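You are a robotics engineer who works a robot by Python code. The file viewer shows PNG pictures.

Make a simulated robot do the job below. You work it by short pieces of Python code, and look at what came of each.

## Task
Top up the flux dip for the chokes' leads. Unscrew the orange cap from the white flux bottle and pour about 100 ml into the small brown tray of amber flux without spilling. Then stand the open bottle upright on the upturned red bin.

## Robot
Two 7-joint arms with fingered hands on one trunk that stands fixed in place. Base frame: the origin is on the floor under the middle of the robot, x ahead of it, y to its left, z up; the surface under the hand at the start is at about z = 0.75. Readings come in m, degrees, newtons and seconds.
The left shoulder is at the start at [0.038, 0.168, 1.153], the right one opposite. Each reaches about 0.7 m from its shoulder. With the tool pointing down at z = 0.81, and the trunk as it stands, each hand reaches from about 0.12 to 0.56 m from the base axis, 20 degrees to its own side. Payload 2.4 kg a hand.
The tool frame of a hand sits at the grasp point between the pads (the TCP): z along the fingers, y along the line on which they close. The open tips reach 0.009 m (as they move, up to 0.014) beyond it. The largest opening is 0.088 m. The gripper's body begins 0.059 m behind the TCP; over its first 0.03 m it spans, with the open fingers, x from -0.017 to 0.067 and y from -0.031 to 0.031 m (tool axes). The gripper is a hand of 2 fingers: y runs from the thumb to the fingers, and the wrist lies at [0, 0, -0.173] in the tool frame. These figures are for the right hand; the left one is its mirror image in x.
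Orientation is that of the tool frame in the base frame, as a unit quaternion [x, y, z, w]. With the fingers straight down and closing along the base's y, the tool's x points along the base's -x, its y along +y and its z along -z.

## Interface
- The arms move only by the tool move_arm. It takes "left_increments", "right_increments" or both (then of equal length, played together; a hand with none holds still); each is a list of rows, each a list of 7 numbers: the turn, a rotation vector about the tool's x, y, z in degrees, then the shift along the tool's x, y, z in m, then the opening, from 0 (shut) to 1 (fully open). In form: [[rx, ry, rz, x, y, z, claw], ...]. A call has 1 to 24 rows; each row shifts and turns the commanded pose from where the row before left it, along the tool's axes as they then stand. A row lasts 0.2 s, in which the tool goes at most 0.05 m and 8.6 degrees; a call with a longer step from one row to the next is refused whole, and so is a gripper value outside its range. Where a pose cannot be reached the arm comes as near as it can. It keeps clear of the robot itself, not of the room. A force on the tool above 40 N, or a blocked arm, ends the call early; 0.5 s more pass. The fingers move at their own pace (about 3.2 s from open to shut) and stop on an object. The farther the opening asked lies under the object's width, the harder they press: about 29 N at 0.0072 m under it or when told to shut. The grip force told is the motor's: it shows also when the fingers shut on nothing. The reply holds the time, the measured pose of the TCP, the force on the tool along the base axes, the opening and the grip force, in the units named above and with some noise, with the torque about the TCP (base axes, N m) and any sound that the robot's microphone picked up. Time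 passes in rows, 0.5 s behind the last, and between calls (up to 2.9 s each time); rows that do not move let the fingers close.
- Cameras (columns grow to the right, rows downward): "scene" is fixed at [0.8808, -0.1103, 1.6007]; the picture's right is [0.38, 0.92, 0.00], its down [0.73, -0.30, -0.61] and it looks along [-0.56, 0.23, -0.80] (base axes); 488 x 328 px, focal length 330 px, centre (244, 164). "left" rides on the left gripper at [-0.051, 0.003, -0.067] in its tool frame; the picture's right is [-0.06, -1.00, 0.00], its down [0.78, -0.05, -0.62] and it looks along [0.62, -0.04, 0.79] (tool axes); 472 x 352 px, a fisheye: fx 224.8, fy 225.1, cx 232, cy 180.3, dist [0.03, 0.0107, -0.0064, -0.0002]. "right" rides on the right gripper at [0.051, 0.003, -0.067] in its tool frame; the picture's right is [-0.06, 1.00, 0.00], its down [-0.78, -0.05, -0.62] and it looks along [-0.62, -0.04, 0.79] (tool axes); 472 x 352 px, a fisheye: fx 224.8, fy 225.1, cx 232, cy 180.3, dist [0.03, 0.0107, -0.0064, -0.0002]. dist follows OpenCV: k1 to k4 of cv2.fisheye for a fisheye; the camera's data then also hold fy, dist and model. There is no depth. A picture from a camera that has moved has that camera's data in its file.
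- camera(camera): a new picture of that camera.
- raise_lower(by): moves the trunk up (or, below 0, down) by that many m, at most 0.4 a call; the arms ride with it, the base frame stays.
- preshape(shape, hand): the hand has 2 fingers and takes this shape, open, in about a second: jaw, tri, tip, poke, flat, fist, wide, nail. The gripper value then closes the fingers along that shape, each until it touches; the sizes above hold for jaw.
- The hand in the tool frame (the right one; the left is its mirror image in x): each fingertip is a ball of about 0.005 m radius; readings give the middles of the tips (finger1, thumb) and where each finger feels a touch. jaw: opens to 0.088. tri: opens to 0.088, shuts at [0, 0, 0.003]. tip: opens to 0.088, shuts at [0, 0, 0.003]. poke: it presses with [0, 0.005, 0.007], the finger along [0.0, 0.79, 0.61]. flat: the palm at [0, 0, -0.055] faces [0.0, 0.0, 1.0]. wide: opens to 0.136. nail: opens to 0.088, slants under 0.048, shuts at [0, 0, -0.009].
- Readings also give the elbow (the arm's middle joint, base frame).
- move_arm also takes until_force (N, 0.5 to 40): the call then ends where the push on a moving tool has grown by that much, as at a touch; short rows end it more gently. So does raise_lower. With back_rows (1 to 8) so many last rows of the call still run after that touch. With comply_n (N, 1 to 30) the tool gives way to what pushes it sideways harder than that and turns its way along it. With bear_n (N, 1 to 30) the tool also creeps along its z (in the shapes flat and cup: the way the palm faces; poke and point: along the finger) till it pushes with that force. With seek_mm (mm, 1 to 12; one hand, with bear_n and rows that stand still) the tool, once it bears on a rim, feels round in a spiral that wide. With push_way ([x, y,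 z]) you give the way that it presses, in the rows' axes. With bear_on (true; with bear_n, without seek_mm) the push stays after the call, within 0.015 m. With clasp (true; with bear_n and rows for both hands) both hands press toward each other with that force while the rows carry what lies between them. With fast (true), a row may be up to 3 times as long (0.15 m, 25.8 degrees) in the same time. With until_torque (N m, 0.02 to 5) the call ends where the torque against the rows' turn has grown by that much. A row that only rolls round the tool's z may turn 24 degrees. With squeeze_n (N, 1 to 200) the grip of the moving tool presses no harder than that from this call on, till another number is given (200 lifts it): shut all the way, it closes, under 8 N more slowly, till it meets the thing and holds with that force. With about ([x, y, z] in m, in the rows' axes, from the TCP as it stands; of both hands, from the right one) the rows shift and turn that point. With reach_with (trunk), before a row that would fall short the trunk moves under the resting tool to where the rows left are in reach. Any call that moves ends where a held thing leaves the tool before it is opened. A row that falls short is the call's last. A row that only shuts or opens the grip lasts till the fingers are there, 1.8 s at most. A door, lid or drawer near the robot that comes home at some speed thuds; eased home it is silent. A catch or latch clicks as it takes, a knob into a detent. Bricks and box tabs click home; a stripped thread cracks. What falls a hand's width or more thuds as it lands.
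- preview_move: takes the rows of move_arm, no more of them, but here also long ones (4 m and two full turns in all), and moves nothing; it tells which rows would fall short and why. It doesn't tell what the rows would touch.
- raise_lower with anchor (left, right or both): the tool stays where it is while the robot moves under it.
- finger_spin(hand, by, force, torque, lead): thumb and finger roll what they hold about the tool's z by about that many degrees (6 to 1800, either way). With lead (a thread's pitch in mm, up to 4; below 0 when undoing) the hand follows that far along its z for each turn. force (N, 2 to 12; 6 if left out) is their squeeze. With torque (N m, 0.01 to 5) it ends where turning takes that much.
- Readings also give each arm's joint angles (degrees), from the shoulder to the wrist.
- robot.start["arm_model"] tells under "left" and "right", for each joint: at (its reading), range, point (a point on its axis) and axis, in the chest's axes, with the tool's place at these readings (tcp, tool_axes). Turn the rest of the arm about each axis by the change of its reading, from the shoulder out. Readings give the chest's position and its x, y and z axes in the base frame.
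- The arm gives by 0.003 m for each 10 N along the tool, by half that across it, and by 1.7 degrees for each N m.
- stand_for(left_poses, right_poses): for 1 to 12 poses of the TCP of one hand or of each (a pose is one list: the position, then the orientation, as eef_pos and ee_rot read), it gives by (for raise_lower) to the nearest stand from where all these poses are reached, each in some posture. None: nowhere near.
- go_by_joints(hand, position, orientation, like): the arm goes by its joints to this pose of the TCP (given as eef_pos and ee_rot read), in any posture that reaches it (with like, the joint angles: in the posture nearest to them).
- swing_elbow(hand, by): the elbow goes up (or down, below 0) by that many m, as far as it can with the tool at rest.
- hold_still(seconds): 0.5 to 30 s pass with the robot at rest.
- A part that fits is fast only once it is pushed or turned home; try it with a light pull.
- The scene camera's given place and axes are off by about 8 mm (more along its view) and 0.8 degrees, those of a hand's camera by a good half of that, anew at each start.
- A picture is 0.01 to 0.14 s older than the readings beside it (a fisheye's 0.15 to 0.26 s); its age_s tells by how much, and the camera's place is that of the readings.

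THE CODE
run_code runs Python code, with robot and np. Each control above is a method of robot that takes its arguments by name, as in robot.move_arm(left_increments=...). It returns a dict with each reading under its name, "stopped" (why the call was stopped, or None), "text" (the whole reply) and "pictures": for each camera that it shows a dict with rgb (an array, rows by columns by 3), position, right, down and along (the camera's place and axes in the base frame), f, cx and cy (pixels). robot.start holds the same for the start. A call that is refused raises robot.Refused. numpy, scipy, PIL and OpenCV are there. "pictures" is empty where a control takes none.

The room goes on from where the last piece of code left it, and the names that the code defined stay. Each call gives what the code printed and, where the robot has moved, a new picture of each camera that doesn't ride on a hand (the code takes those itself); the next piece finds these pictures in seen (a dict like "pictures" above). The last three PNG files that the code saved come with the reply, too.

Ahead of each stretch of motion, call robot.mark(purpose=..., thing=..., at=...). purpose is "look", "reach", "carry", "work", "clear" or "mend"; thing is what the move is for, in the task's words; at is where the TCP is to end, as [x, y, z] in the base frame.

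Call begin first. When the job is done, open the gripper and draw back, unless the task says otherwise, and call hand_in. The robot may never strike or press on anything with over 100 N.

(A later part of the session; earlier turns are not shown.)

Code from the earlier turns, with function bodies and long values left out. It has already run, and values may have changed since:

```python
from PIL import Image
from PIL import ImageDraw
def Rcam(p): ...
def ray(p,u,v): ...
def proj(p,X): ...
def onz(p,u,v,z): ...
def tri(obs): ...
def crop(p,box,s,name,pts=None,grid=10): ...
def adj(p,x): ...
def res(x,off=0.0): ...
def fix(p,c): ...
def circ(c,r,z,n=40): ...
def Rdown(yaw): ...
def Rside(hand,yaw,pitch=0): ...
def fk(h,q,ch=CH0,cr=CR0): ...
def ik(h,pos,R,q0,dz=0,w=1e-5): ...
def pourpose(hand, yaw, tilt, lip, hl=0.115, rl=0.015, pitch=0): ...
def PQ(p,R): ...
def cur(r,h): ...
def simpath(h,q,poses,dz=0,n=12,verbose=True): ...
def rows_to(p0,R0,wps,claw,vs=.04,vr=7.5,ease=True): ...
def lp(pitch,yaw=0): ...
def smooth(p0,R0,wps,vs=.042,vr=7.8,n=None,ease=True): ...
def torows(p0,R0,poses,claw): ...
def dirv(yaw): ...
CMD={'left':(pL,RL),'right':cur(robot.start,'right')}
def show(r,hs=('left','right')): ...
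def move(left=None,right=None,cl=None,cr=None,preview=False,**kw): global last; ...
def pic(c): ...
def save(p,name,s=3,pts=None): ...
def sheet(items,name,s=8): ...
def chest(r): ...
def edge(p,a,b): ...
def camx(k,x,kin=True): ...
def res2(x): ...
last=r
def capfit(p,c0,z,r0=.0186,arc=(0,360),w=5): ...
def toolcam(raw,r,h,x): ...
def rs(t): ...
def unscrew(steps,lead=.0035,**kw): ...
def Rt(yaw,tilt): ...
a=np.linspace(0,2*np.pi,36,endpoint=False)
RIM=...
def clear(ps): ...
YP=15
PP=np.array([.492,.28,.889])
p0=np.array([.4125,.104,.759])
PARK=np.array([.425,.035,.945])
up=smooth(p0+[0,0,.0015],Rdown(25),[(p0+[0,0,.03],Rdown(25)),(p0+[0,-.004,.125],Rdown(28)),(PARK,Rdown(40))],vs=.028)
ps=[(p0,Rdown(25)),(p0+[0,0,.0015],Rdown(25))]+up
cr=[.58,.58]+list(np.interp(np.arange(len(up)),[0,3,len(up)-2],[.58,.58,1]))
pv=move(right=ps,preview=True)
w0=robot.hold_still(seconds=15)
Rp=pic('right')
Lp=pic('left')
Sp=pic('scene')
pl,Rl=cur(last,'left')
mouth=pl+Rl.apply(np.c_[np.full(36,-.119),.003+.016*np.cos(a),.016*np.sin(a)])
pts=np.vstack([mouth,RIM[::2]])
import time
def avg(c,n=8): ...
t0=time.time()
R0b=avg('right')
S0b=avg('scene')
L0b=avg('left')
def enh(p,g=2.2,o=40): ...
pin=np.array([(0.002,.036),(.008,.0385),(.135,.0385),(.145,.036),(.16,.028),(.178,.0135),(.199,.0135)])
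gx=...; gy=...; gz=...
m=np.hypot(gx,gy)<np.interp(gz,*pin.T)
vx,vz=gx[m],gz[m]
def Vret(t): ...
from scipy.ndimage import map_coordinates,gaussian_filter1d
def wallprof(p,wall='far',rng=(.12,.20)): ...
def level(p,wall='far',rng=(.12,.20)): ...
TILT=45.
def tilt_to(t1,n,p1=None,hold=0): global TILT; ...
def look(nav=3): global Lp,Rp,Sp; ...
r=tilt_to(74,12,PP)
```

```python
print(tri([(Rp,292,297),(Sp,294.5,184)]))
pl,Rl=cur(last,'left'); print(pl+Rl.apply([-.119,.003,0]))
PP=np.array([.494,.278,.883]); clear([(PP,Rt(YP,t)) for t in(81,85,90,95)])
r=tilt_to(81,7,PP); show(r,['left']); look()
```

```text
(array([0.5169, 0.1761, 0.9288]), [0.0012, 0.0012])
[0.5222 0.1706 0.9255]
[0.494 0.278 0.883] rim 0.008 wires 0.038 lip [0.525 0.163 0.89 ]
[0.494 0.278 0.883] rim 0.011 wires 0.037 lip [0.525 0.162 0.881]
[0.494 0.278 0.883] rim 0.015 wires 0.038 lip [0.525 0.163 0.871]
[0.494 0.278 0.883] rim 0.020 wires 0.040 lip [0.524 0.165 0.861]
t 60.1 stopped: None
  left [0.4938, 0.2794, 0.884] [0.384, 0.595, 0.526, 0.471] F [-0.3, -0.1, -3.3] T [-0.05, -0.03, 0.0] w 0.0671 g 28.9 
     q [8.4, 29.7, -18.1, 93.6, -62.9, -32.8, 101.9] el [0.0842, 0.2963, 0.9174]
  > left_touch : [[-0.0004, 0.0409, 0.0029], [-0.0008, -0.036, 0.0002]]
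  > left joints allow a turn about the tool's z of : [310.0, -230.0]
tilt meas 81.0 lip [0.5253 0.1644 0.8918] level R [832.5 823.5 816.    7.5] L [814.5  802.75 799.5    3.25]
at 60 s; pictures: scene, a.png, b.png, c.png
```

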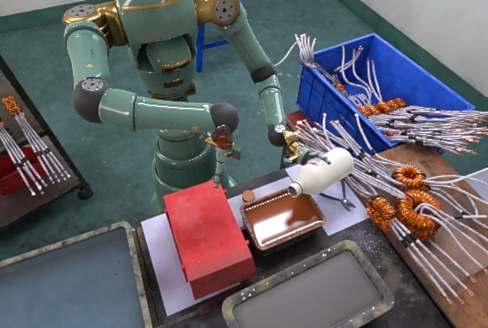

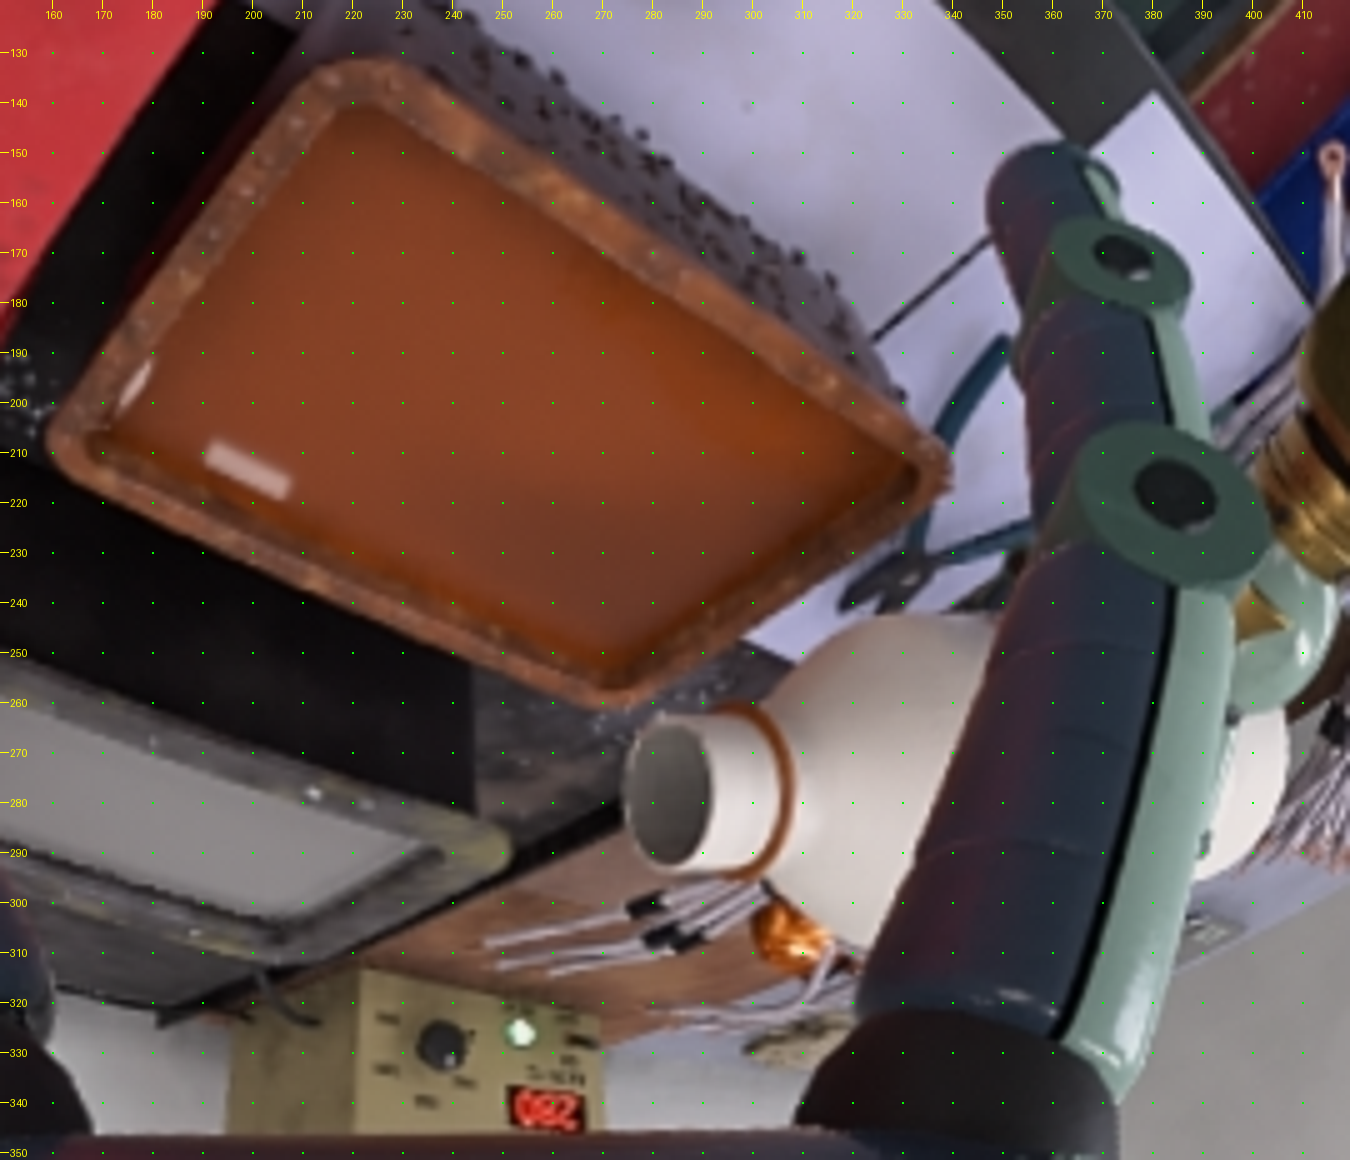

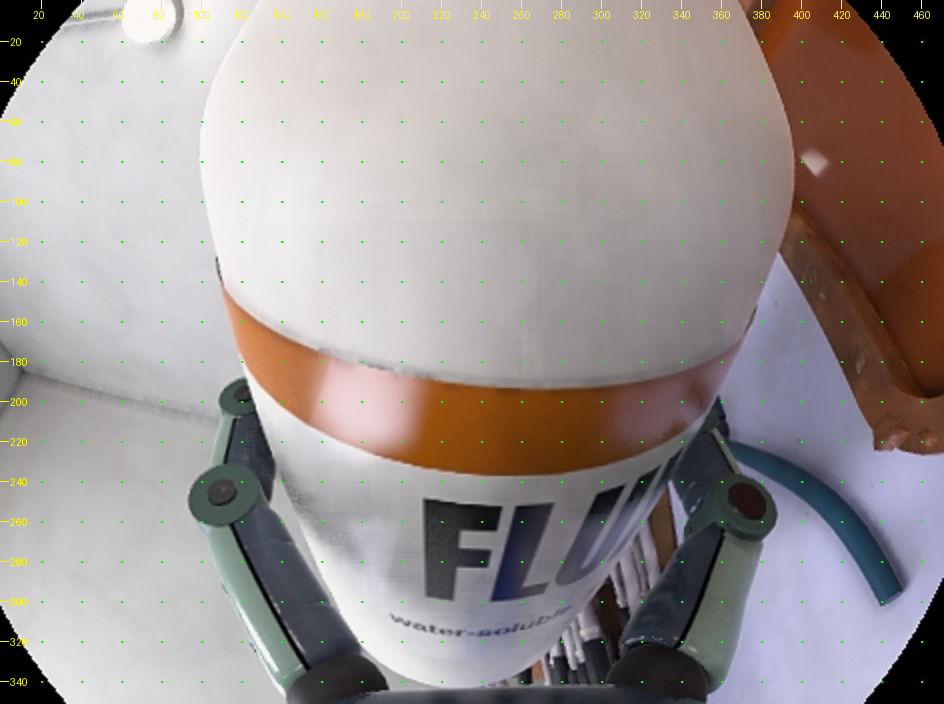

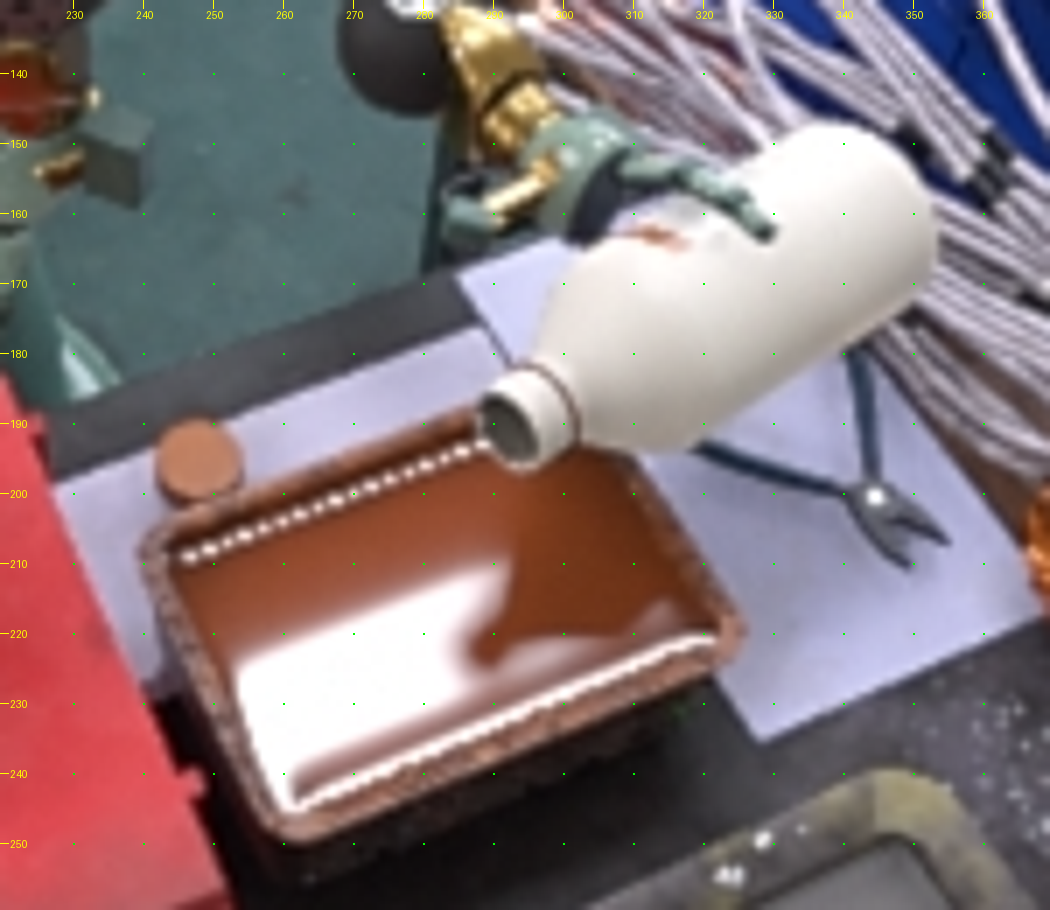

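```python
PP=np.array([.500,.260,.886]); clear([(PP,Rt(YP,t)) for t in(81,85,90,95)])
r=tilt_to(84.5,7,PP); show(r,['left']); look()
```

```text
[0.5   0.26  0.886] rim 0.007 wires 0.057 lip [0.531 0.145 0.893]
[0.5   0.26  0.886] rim 0.006 wires 0.056 lip [0.531 0.144 0.884]
[0.5   0.26  0.886] rim 0.005 wires 0.056 lip [0.531 0.145 0.874]
[0.5   0.26  0.886] rim 0.005 wires 0.057 lip [0.53  0.147 0.864]
t 62.6 stopped: None
  left [0.5017, 0.2598, 0.8876] [0.405, 0.583, 0.538, 0.455] F [0.2, 0.2, -3.4] T [-0.01, -0.03, -0.03] w 0.0671 g 28.9 
     q [10.5, 28.3, -20.6, 93.8, -61.4, -34.9, 95.6] el [0.0931, 0.2865, 0.9129]
  > left_touch : [[-0.0001, 0.0414, 0.0027], [0.0, -0.036, -0.0004]]
  > left joints allow a turn about the tool's z of : [300.0, -220.0]
tilt meas 84.6 lip [0.5326 0.1444 0.8879] level R [832.5  823.5  815.75   7.75] L [828.   821.75 814.25   7.5 ]
at 63 s; pictures: scene, a.png, b.png, c.png
```

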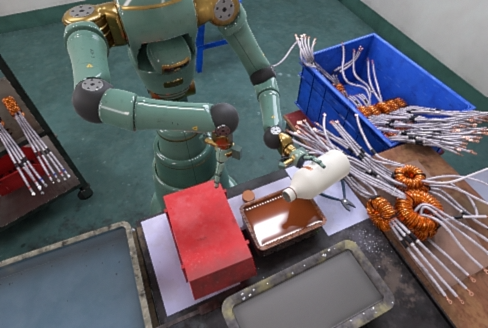

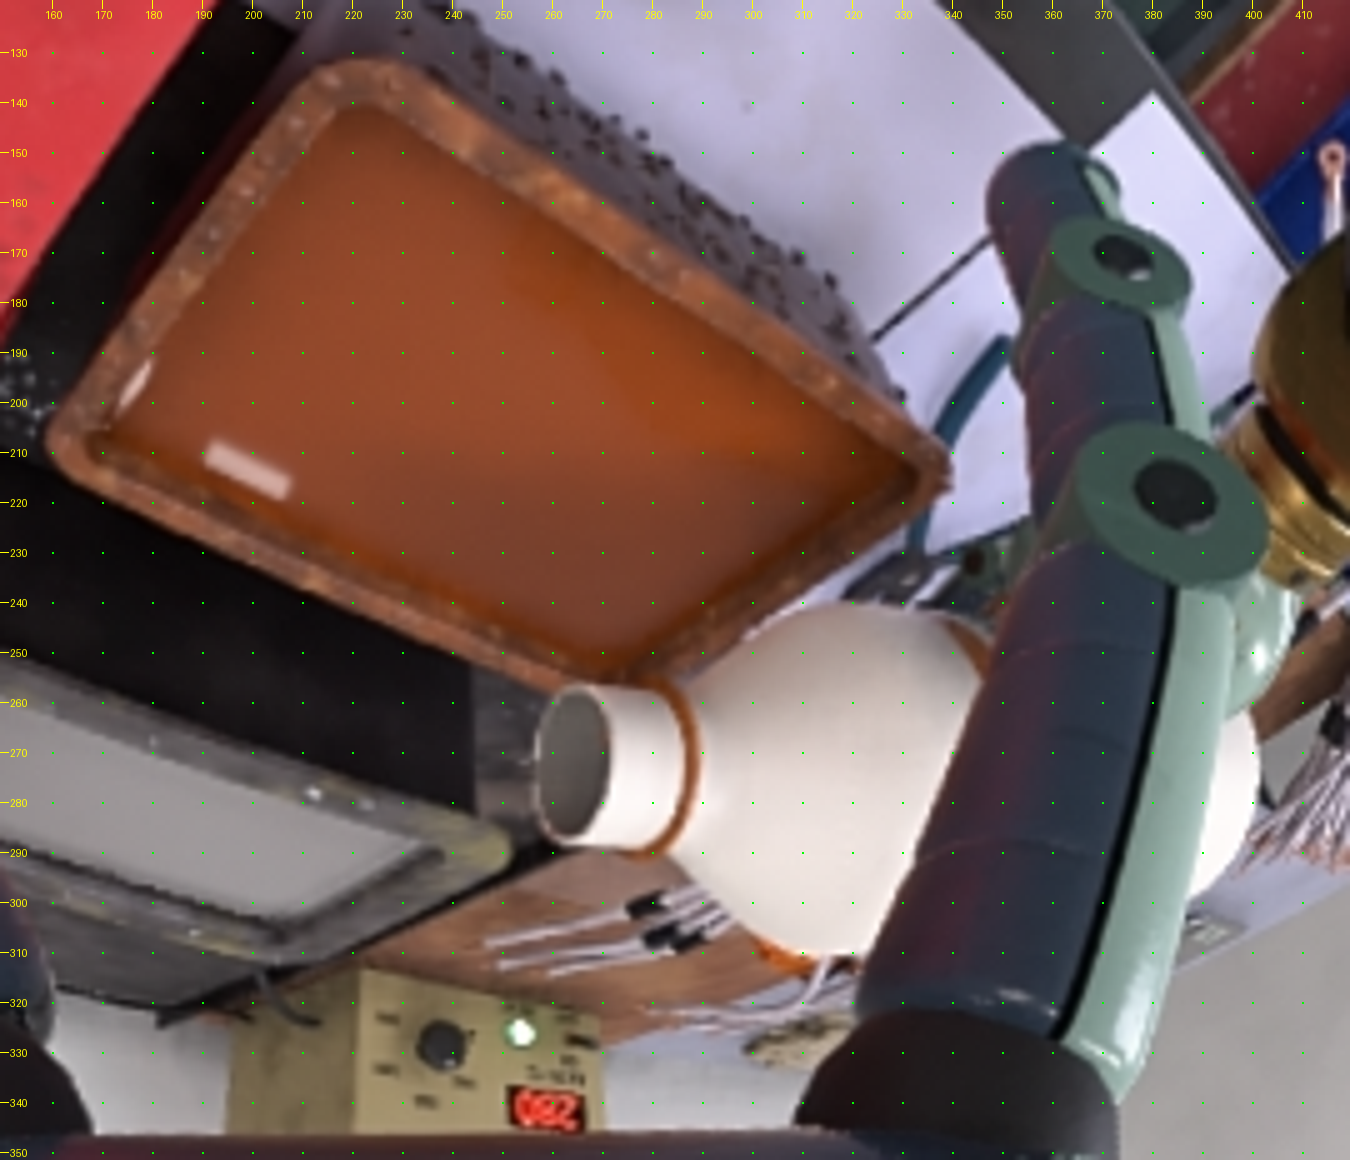

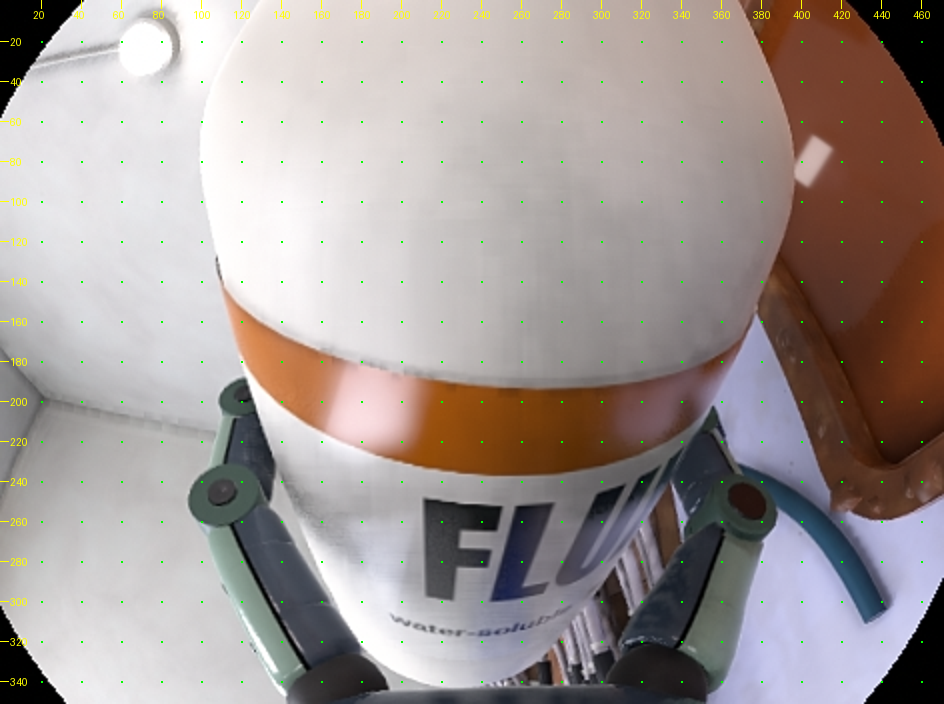

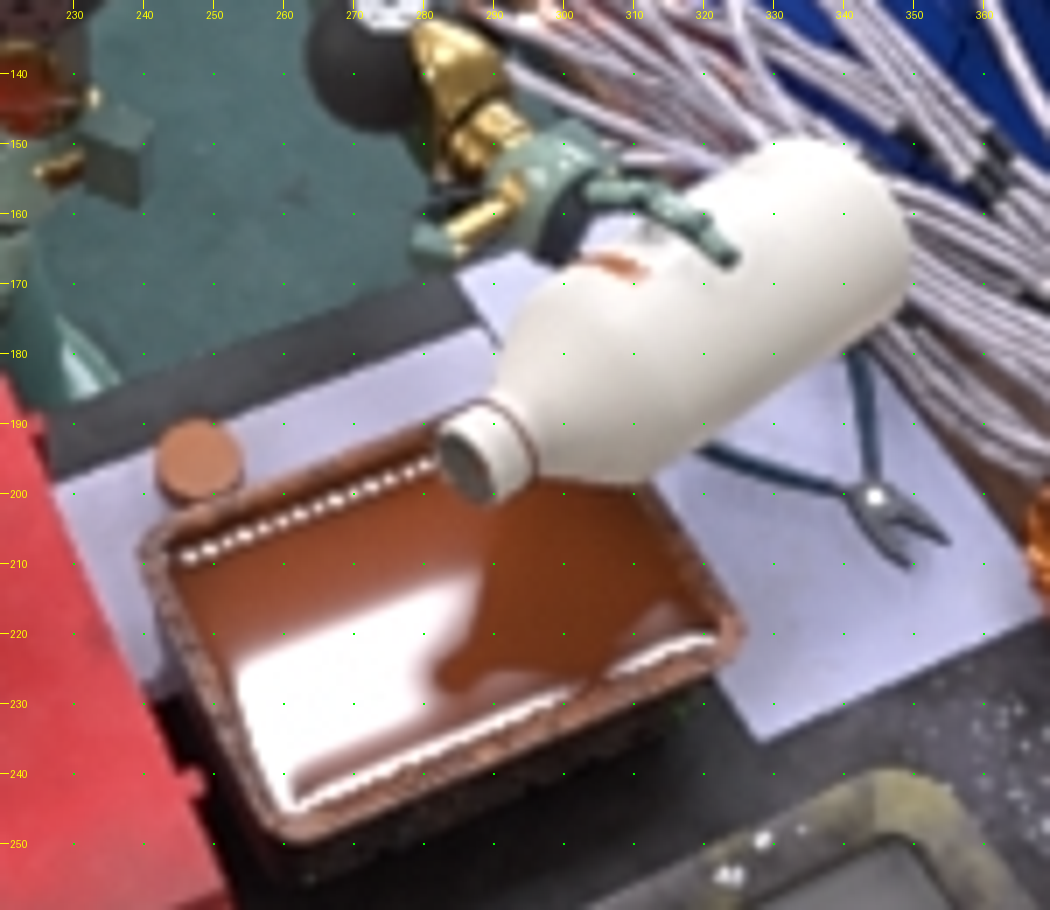

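```python
R1b=avg('right',6); L1b=avg('left',6); S1b=avg('scene',3)
PP=np.array([.500,.260,.888])
r=tilt_to(87.5,5,PP); show(r,['left']); look()
```

```text
t 64.4 stopped: None
  left [0.5006, 0.2615, 0.8895] [0.419, 0.572, 0.55, 0.442] F [-0.4, 0.2, -2.6] T [0.0, -0.03, -0.03] w 0.0671 g 28.9 
     q [10.7, 29.1, -21.2, 94.4, -60.5, -35.7, 92.5] el [0.0904, 0.2932, 0.9173]
  > left_touch : [[-0.0004, 0.0404, 0.0031], [0.0002, -0.0364, -0.0002]]
  > left joints allow a turn about the tool's z of : [300.0, -220.0]
tilt meas 87.4 lip [0.5314 0.1462 0.8838] level R [832.25 823.5  822.75   0.75] L [823.25 815.   813.5    1.5 ]
at 65 s; pictures: scene, a.png, b.png, c.png
```

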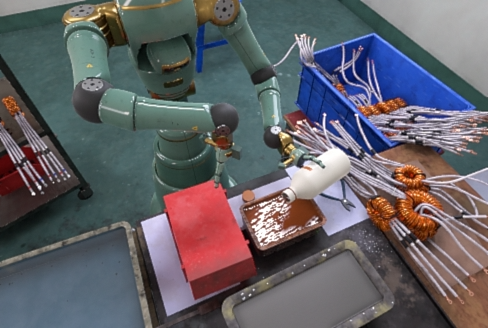

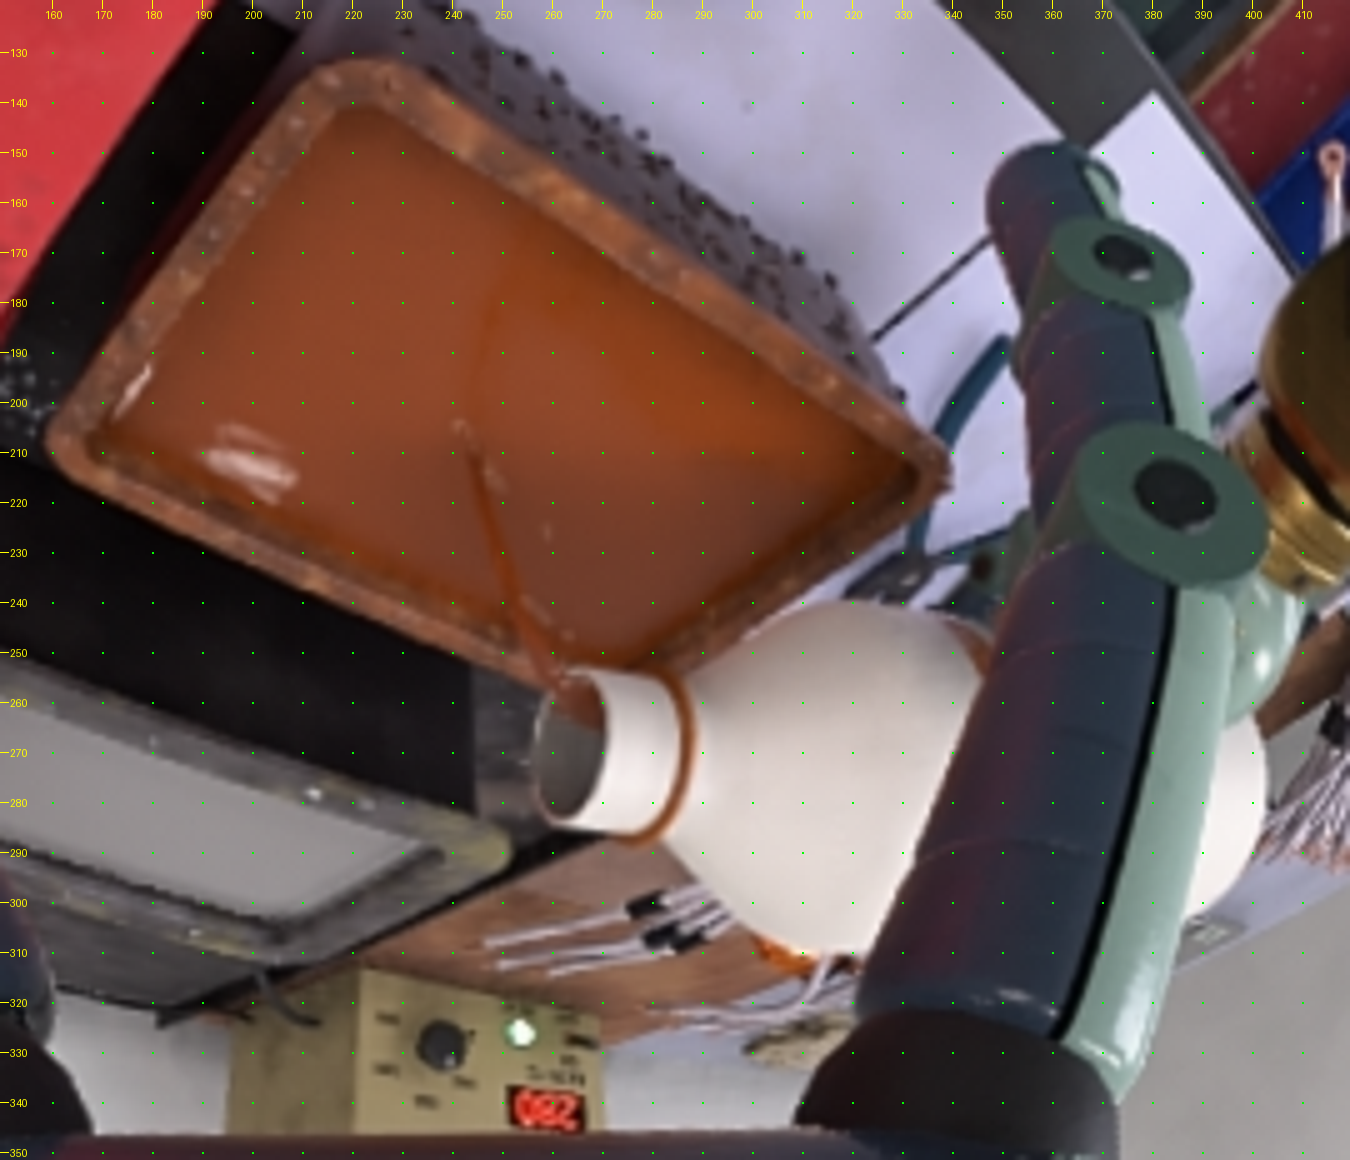

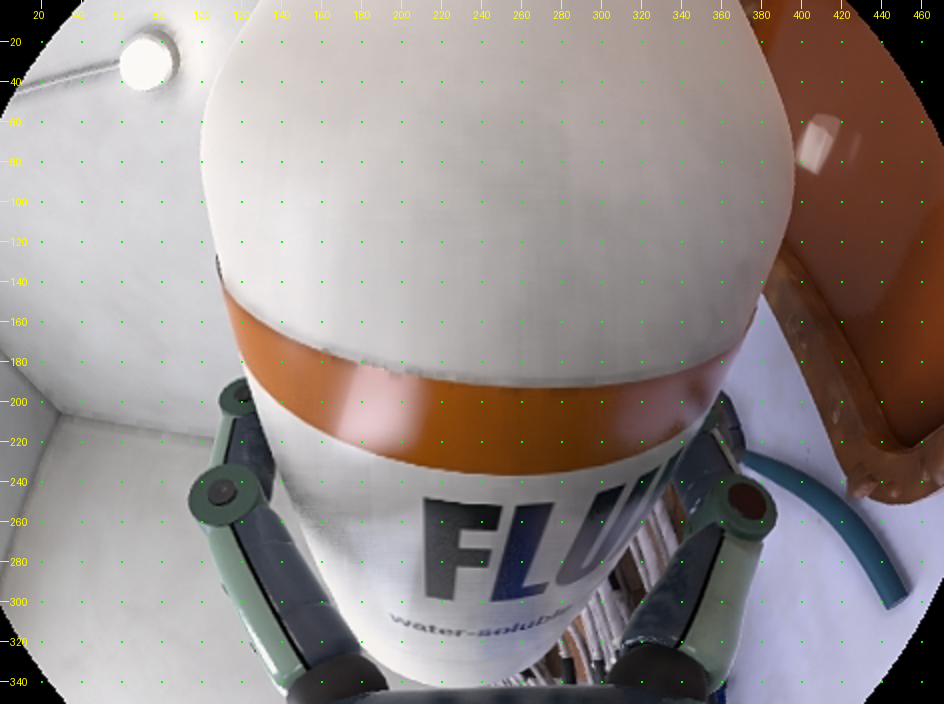

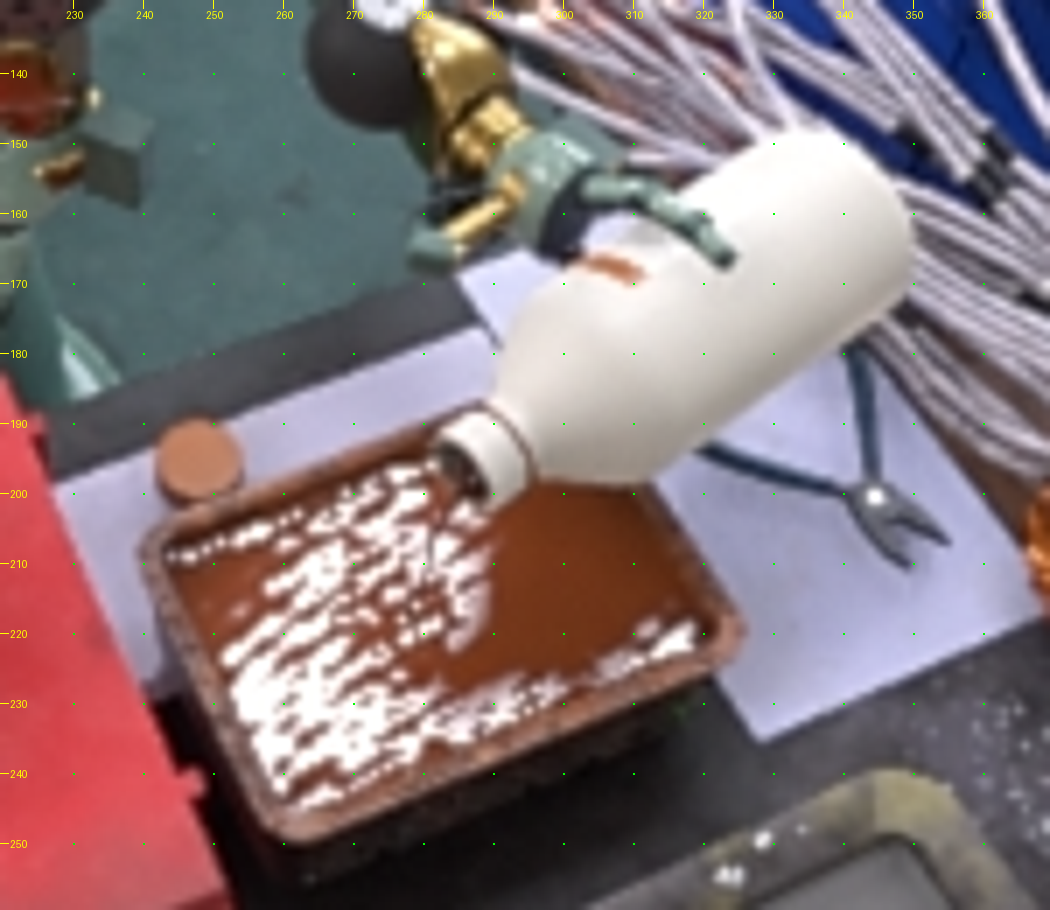

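```python
r=tilt_to(88.8,3,PP)
for sec in(4,8):
    w=robot.hold_still(seconds=sec); last=w; print(w['time'],w['left_mean force'],'poured g %.0f'%((3.31+w['left_mean force'][2])/9.81*1000))
look(); print(level(Rp,rng=(.08,.15)),level(R1b,rng=(.08,.15)))
sheet([(enh(R1b),(155,190,260,262)),(enh(Rp),(155,190,260,262))],'b.png',7)
```

```text
72.7 [0.05, -0.11, -2.86] poured g 46
80.7 [-0.01, 0.01, -2.61] poured g 71
tilt meas 88.8 lip [0.5316 0.147  0.8815] level R [832.5  823.25 822.25   1.  ] L [822.75 811.25 802.5    8.75]
[832.5  823.25 822.25   1.  ] [832.5  823.5  815.75   7.75]
at 81 s; pictures: scene, a.png, c.png, b.png
```

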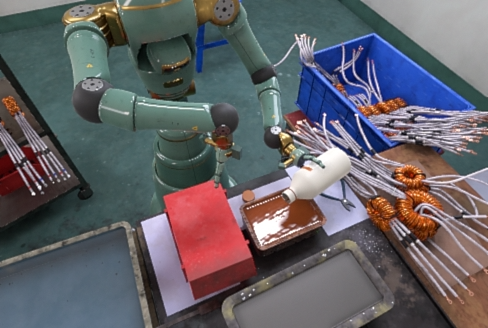

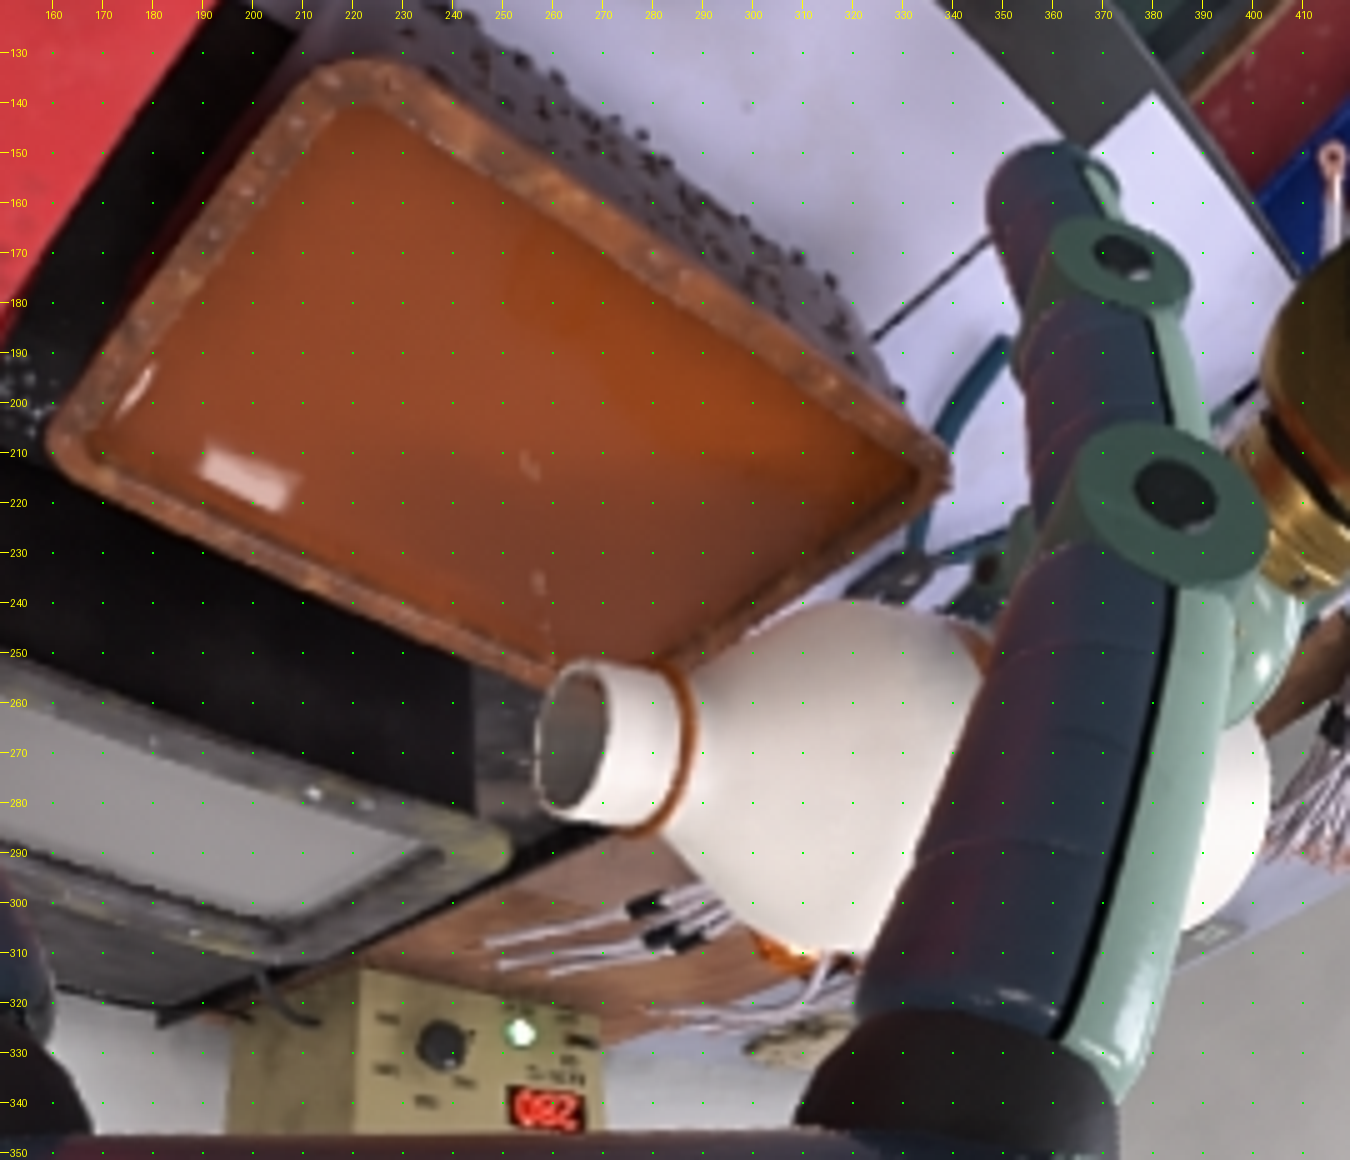

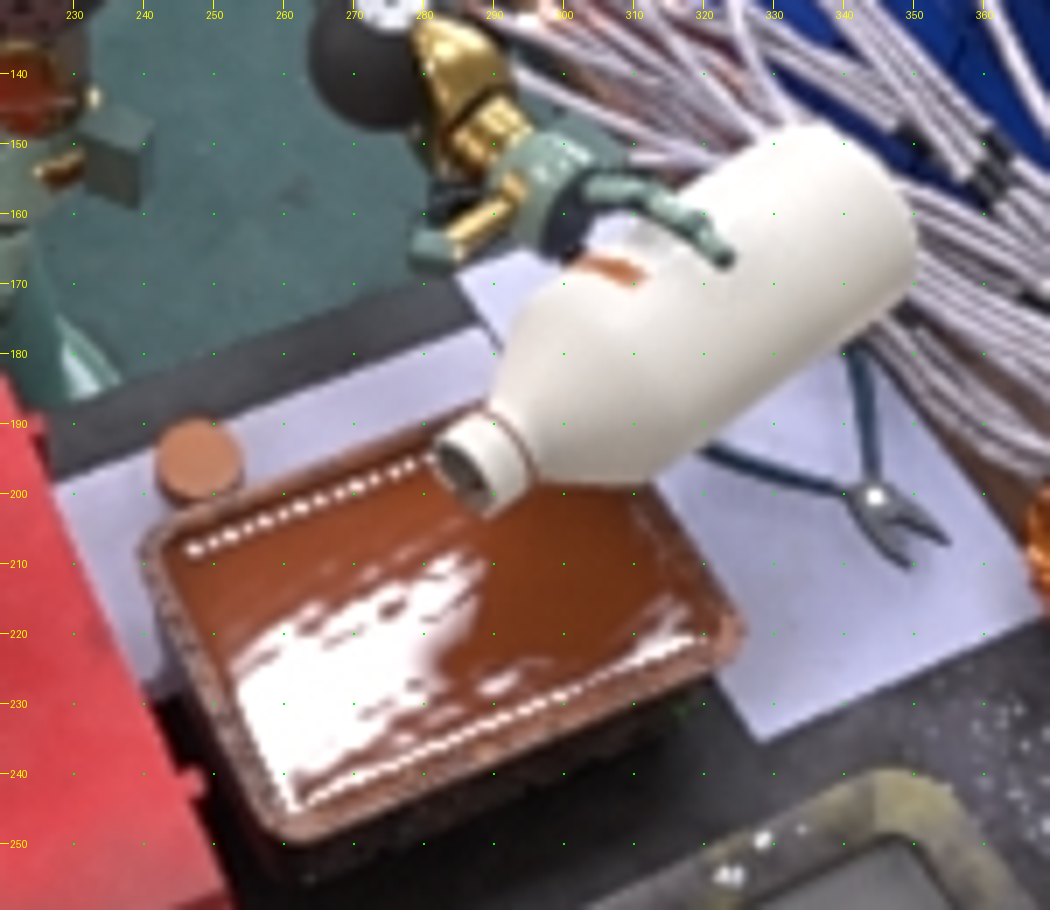

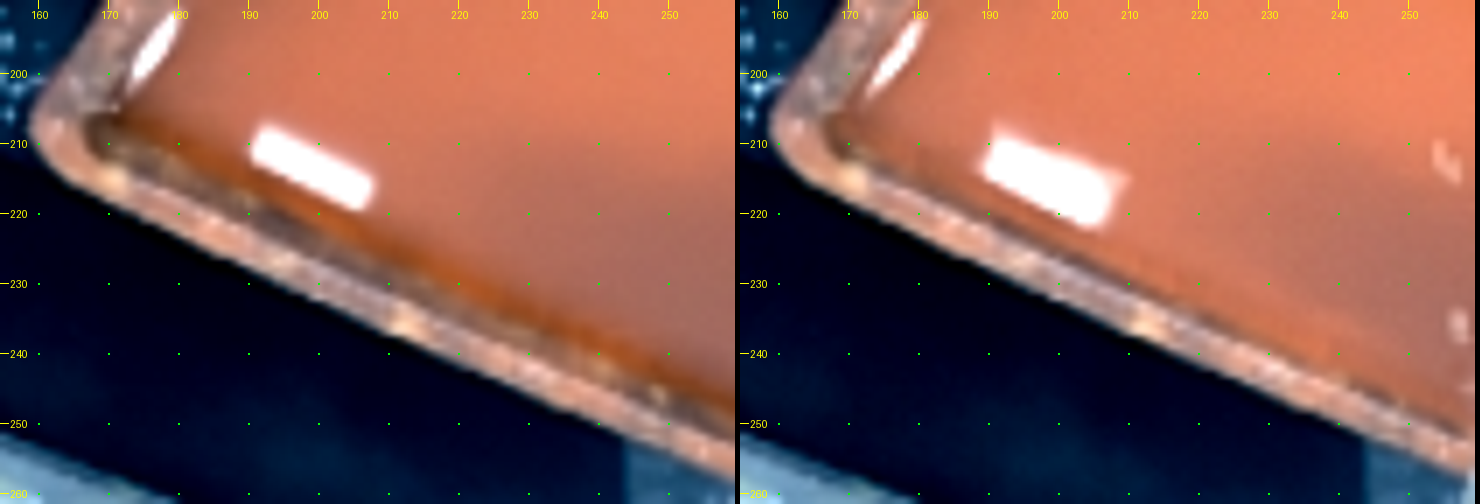

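```python
w=robot.hold_still(seconds=10); last=w; print(w['time'],w['left_mean force'],'poured g %.0f'%((3.31+w['left_mean force'][2])/9.81*1000))
R2b=avg('right',8); L2b=avg('left',6); S2b=avg('scene',3)
def plotprof(items,name):
    im=Image.new('RGB',(1280,800),'white'); d=ImageDraw.Draw(im)
    for k in range(0,161,4): d.line([(k*8,0),(k*8,800)],fill=(230,230,230)); d.text((k*8,0),str(835-k//4),fill='black')
    for (p,rng),col in zip(items,['blue','red','green','orange']):
        zs,v=wallprof(p,'far',rng)
        for y in (v[:,0]*2.2,(v[:,0]-v[:,1])/(v[:,0]+v[:,1]+1)*900+350):
            d.line([(i*8,800-t) for i,t in enumerate(y)],fill=col,width=2)
    im.save(name)
plotprof([(R1b,(.075,.19)),(R2b,(.075,.19))],'a.png')
sheet([(enh(L1b,2.6,25),(365,0,472,260)),(enh(L2b,2.6,25),(365,0,472,260))],'b.png',5)
sheet([(enh(R1b),(155,190,260,262)),(enh(R2b),(155,190,260,262))],'c.png',7)
def glint(p):
    im=p['f32'][203:224,186:212,2]; m=np.clip((im-np.percentile(im,50))/(np.percentile(im,95)-np.percentile(im,50)),0,1); m=np.clip((m-.3)/.4,0,1)
    yy,xx=np.mgrid[203:224,186:212]; m=m*((yy-219)<(xx-196)*.5); return (m*xx).sum()/m.sum(),(m*yy).sum()/m.sum()
print(glint(R0b),glint(R1b),glint(R2b))
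```

```text
93.7 [-0.02, 0.03, -2.54] poured g 78
(np.float64(199.10243143504152), np.float64(213.47348737733793)) (np.float64(199.10181754486965), np.float64(213.47145937997524)) (np.float64(198.62564701758484), np.float64(215.10935327452236))
at 94 s; pictures: scene, a.png, b.png, c.png
```

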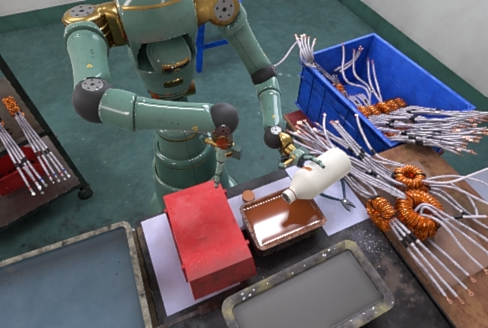

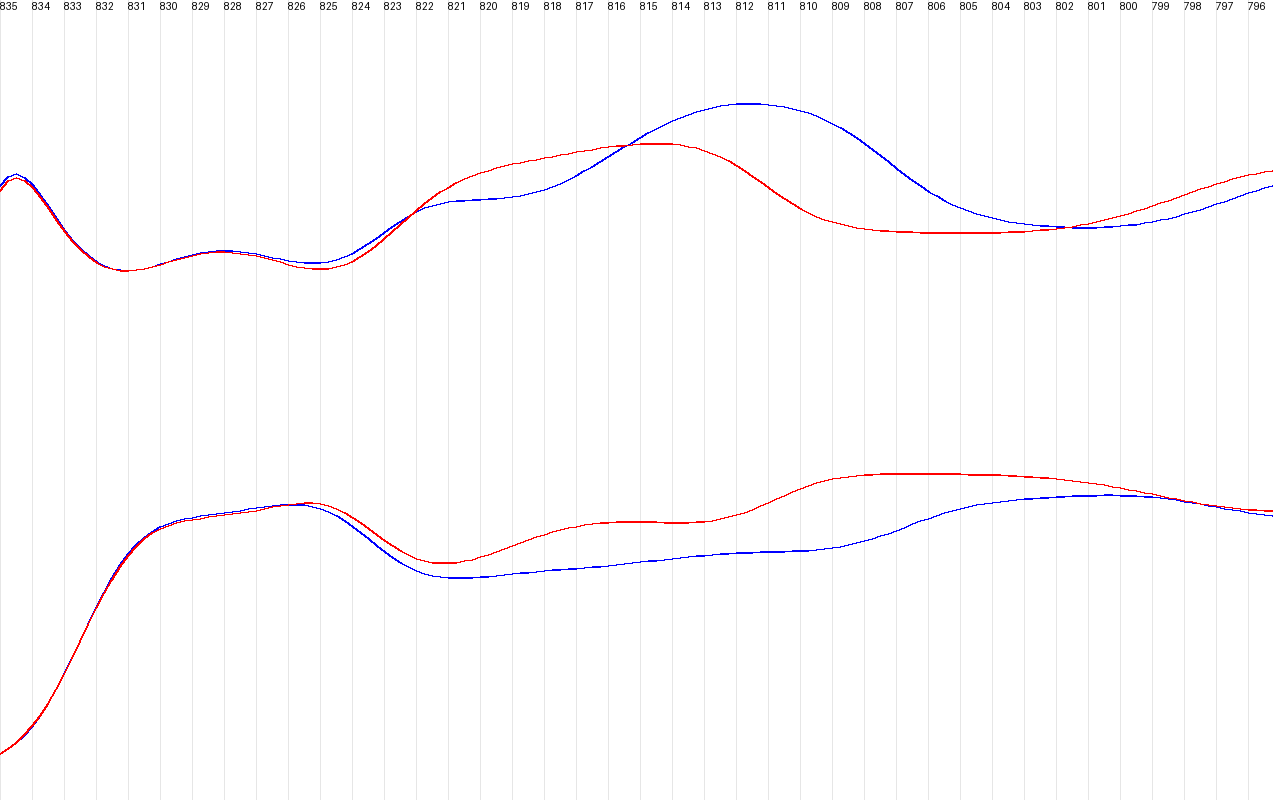

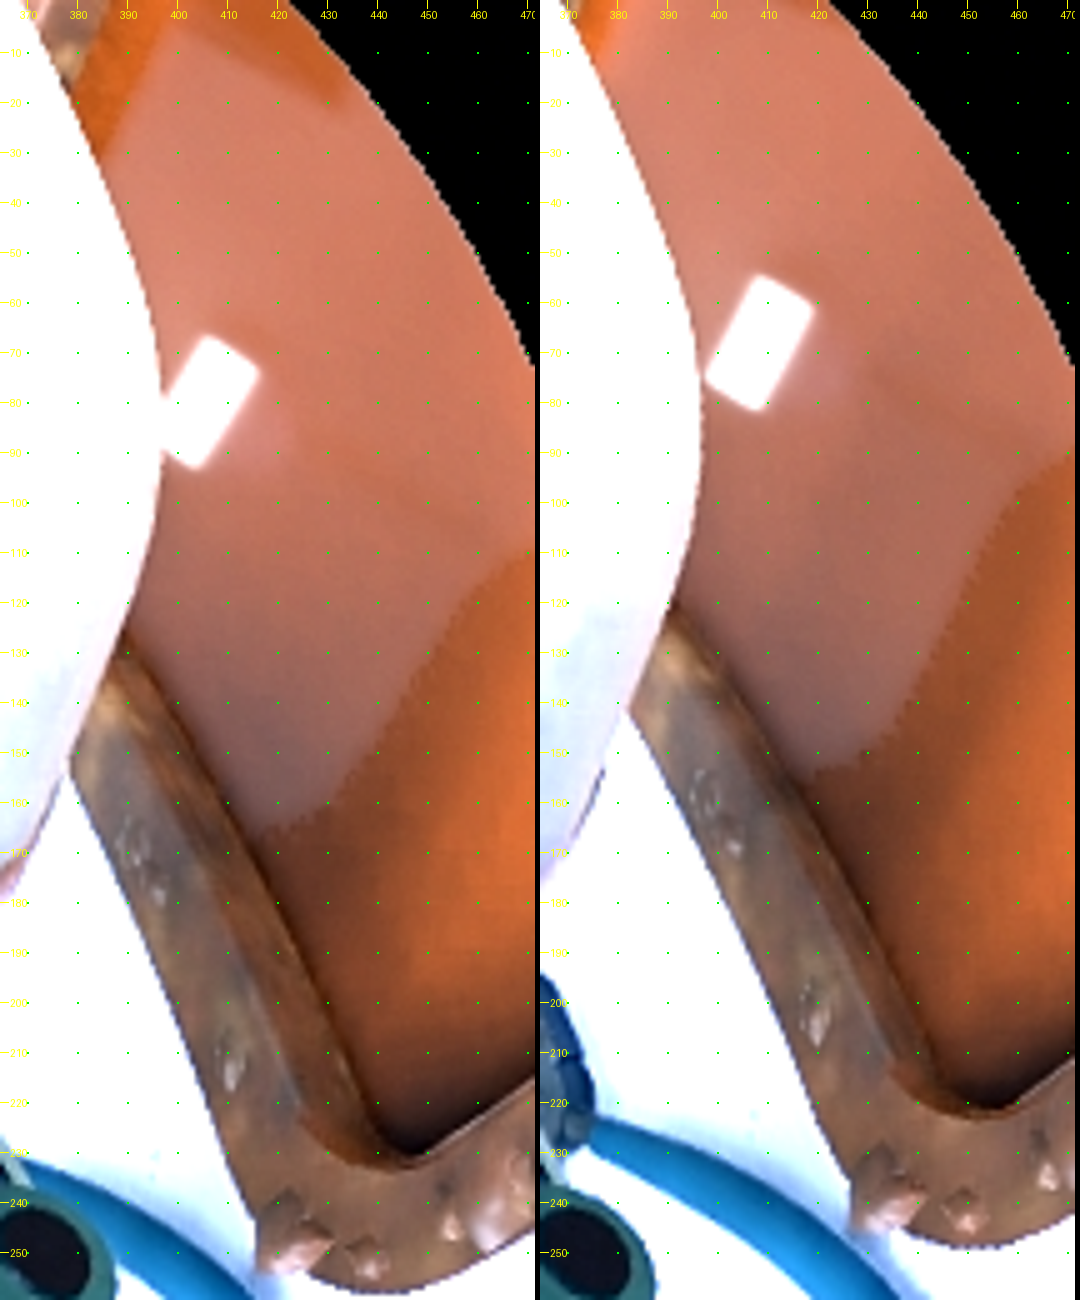

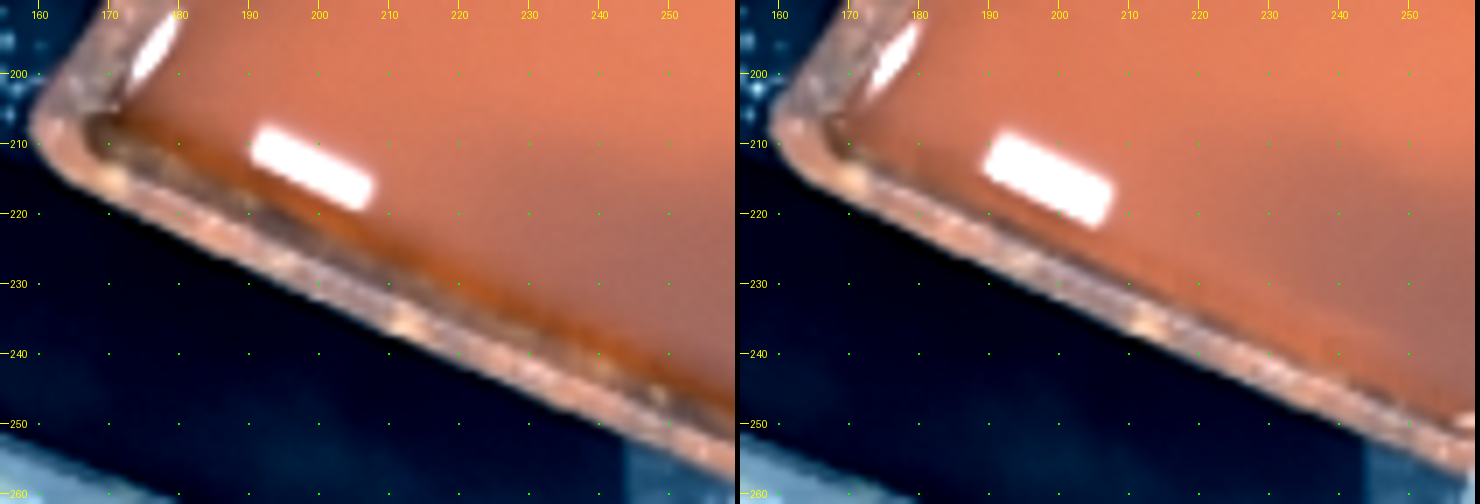

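```python
r=tilt_to(89.65,2,PP)
w=robot.hold_still(seconds=10); last=w; print(w['time'],w['left_mean force'],'poured g %.0f'%((3.31+w['left_mean force'][2])/9.81*1000))
look(6)
plotprof([(R1b,(.075,.19)),(R2b,(.075,.19)),(Rp,(.075,.19))],'b.png')
```

```text
104.4 [0.08, -0.03, -2.44] poured g 89
tilt meas 89.8 lip [0.5313 0.1469 0.8797] level R [832.5  823.25 822.5    0.75] L [821.5  811.5  802.25   9.25]
at 104 s; pictures: scene, a.png, c.png, b.png
```

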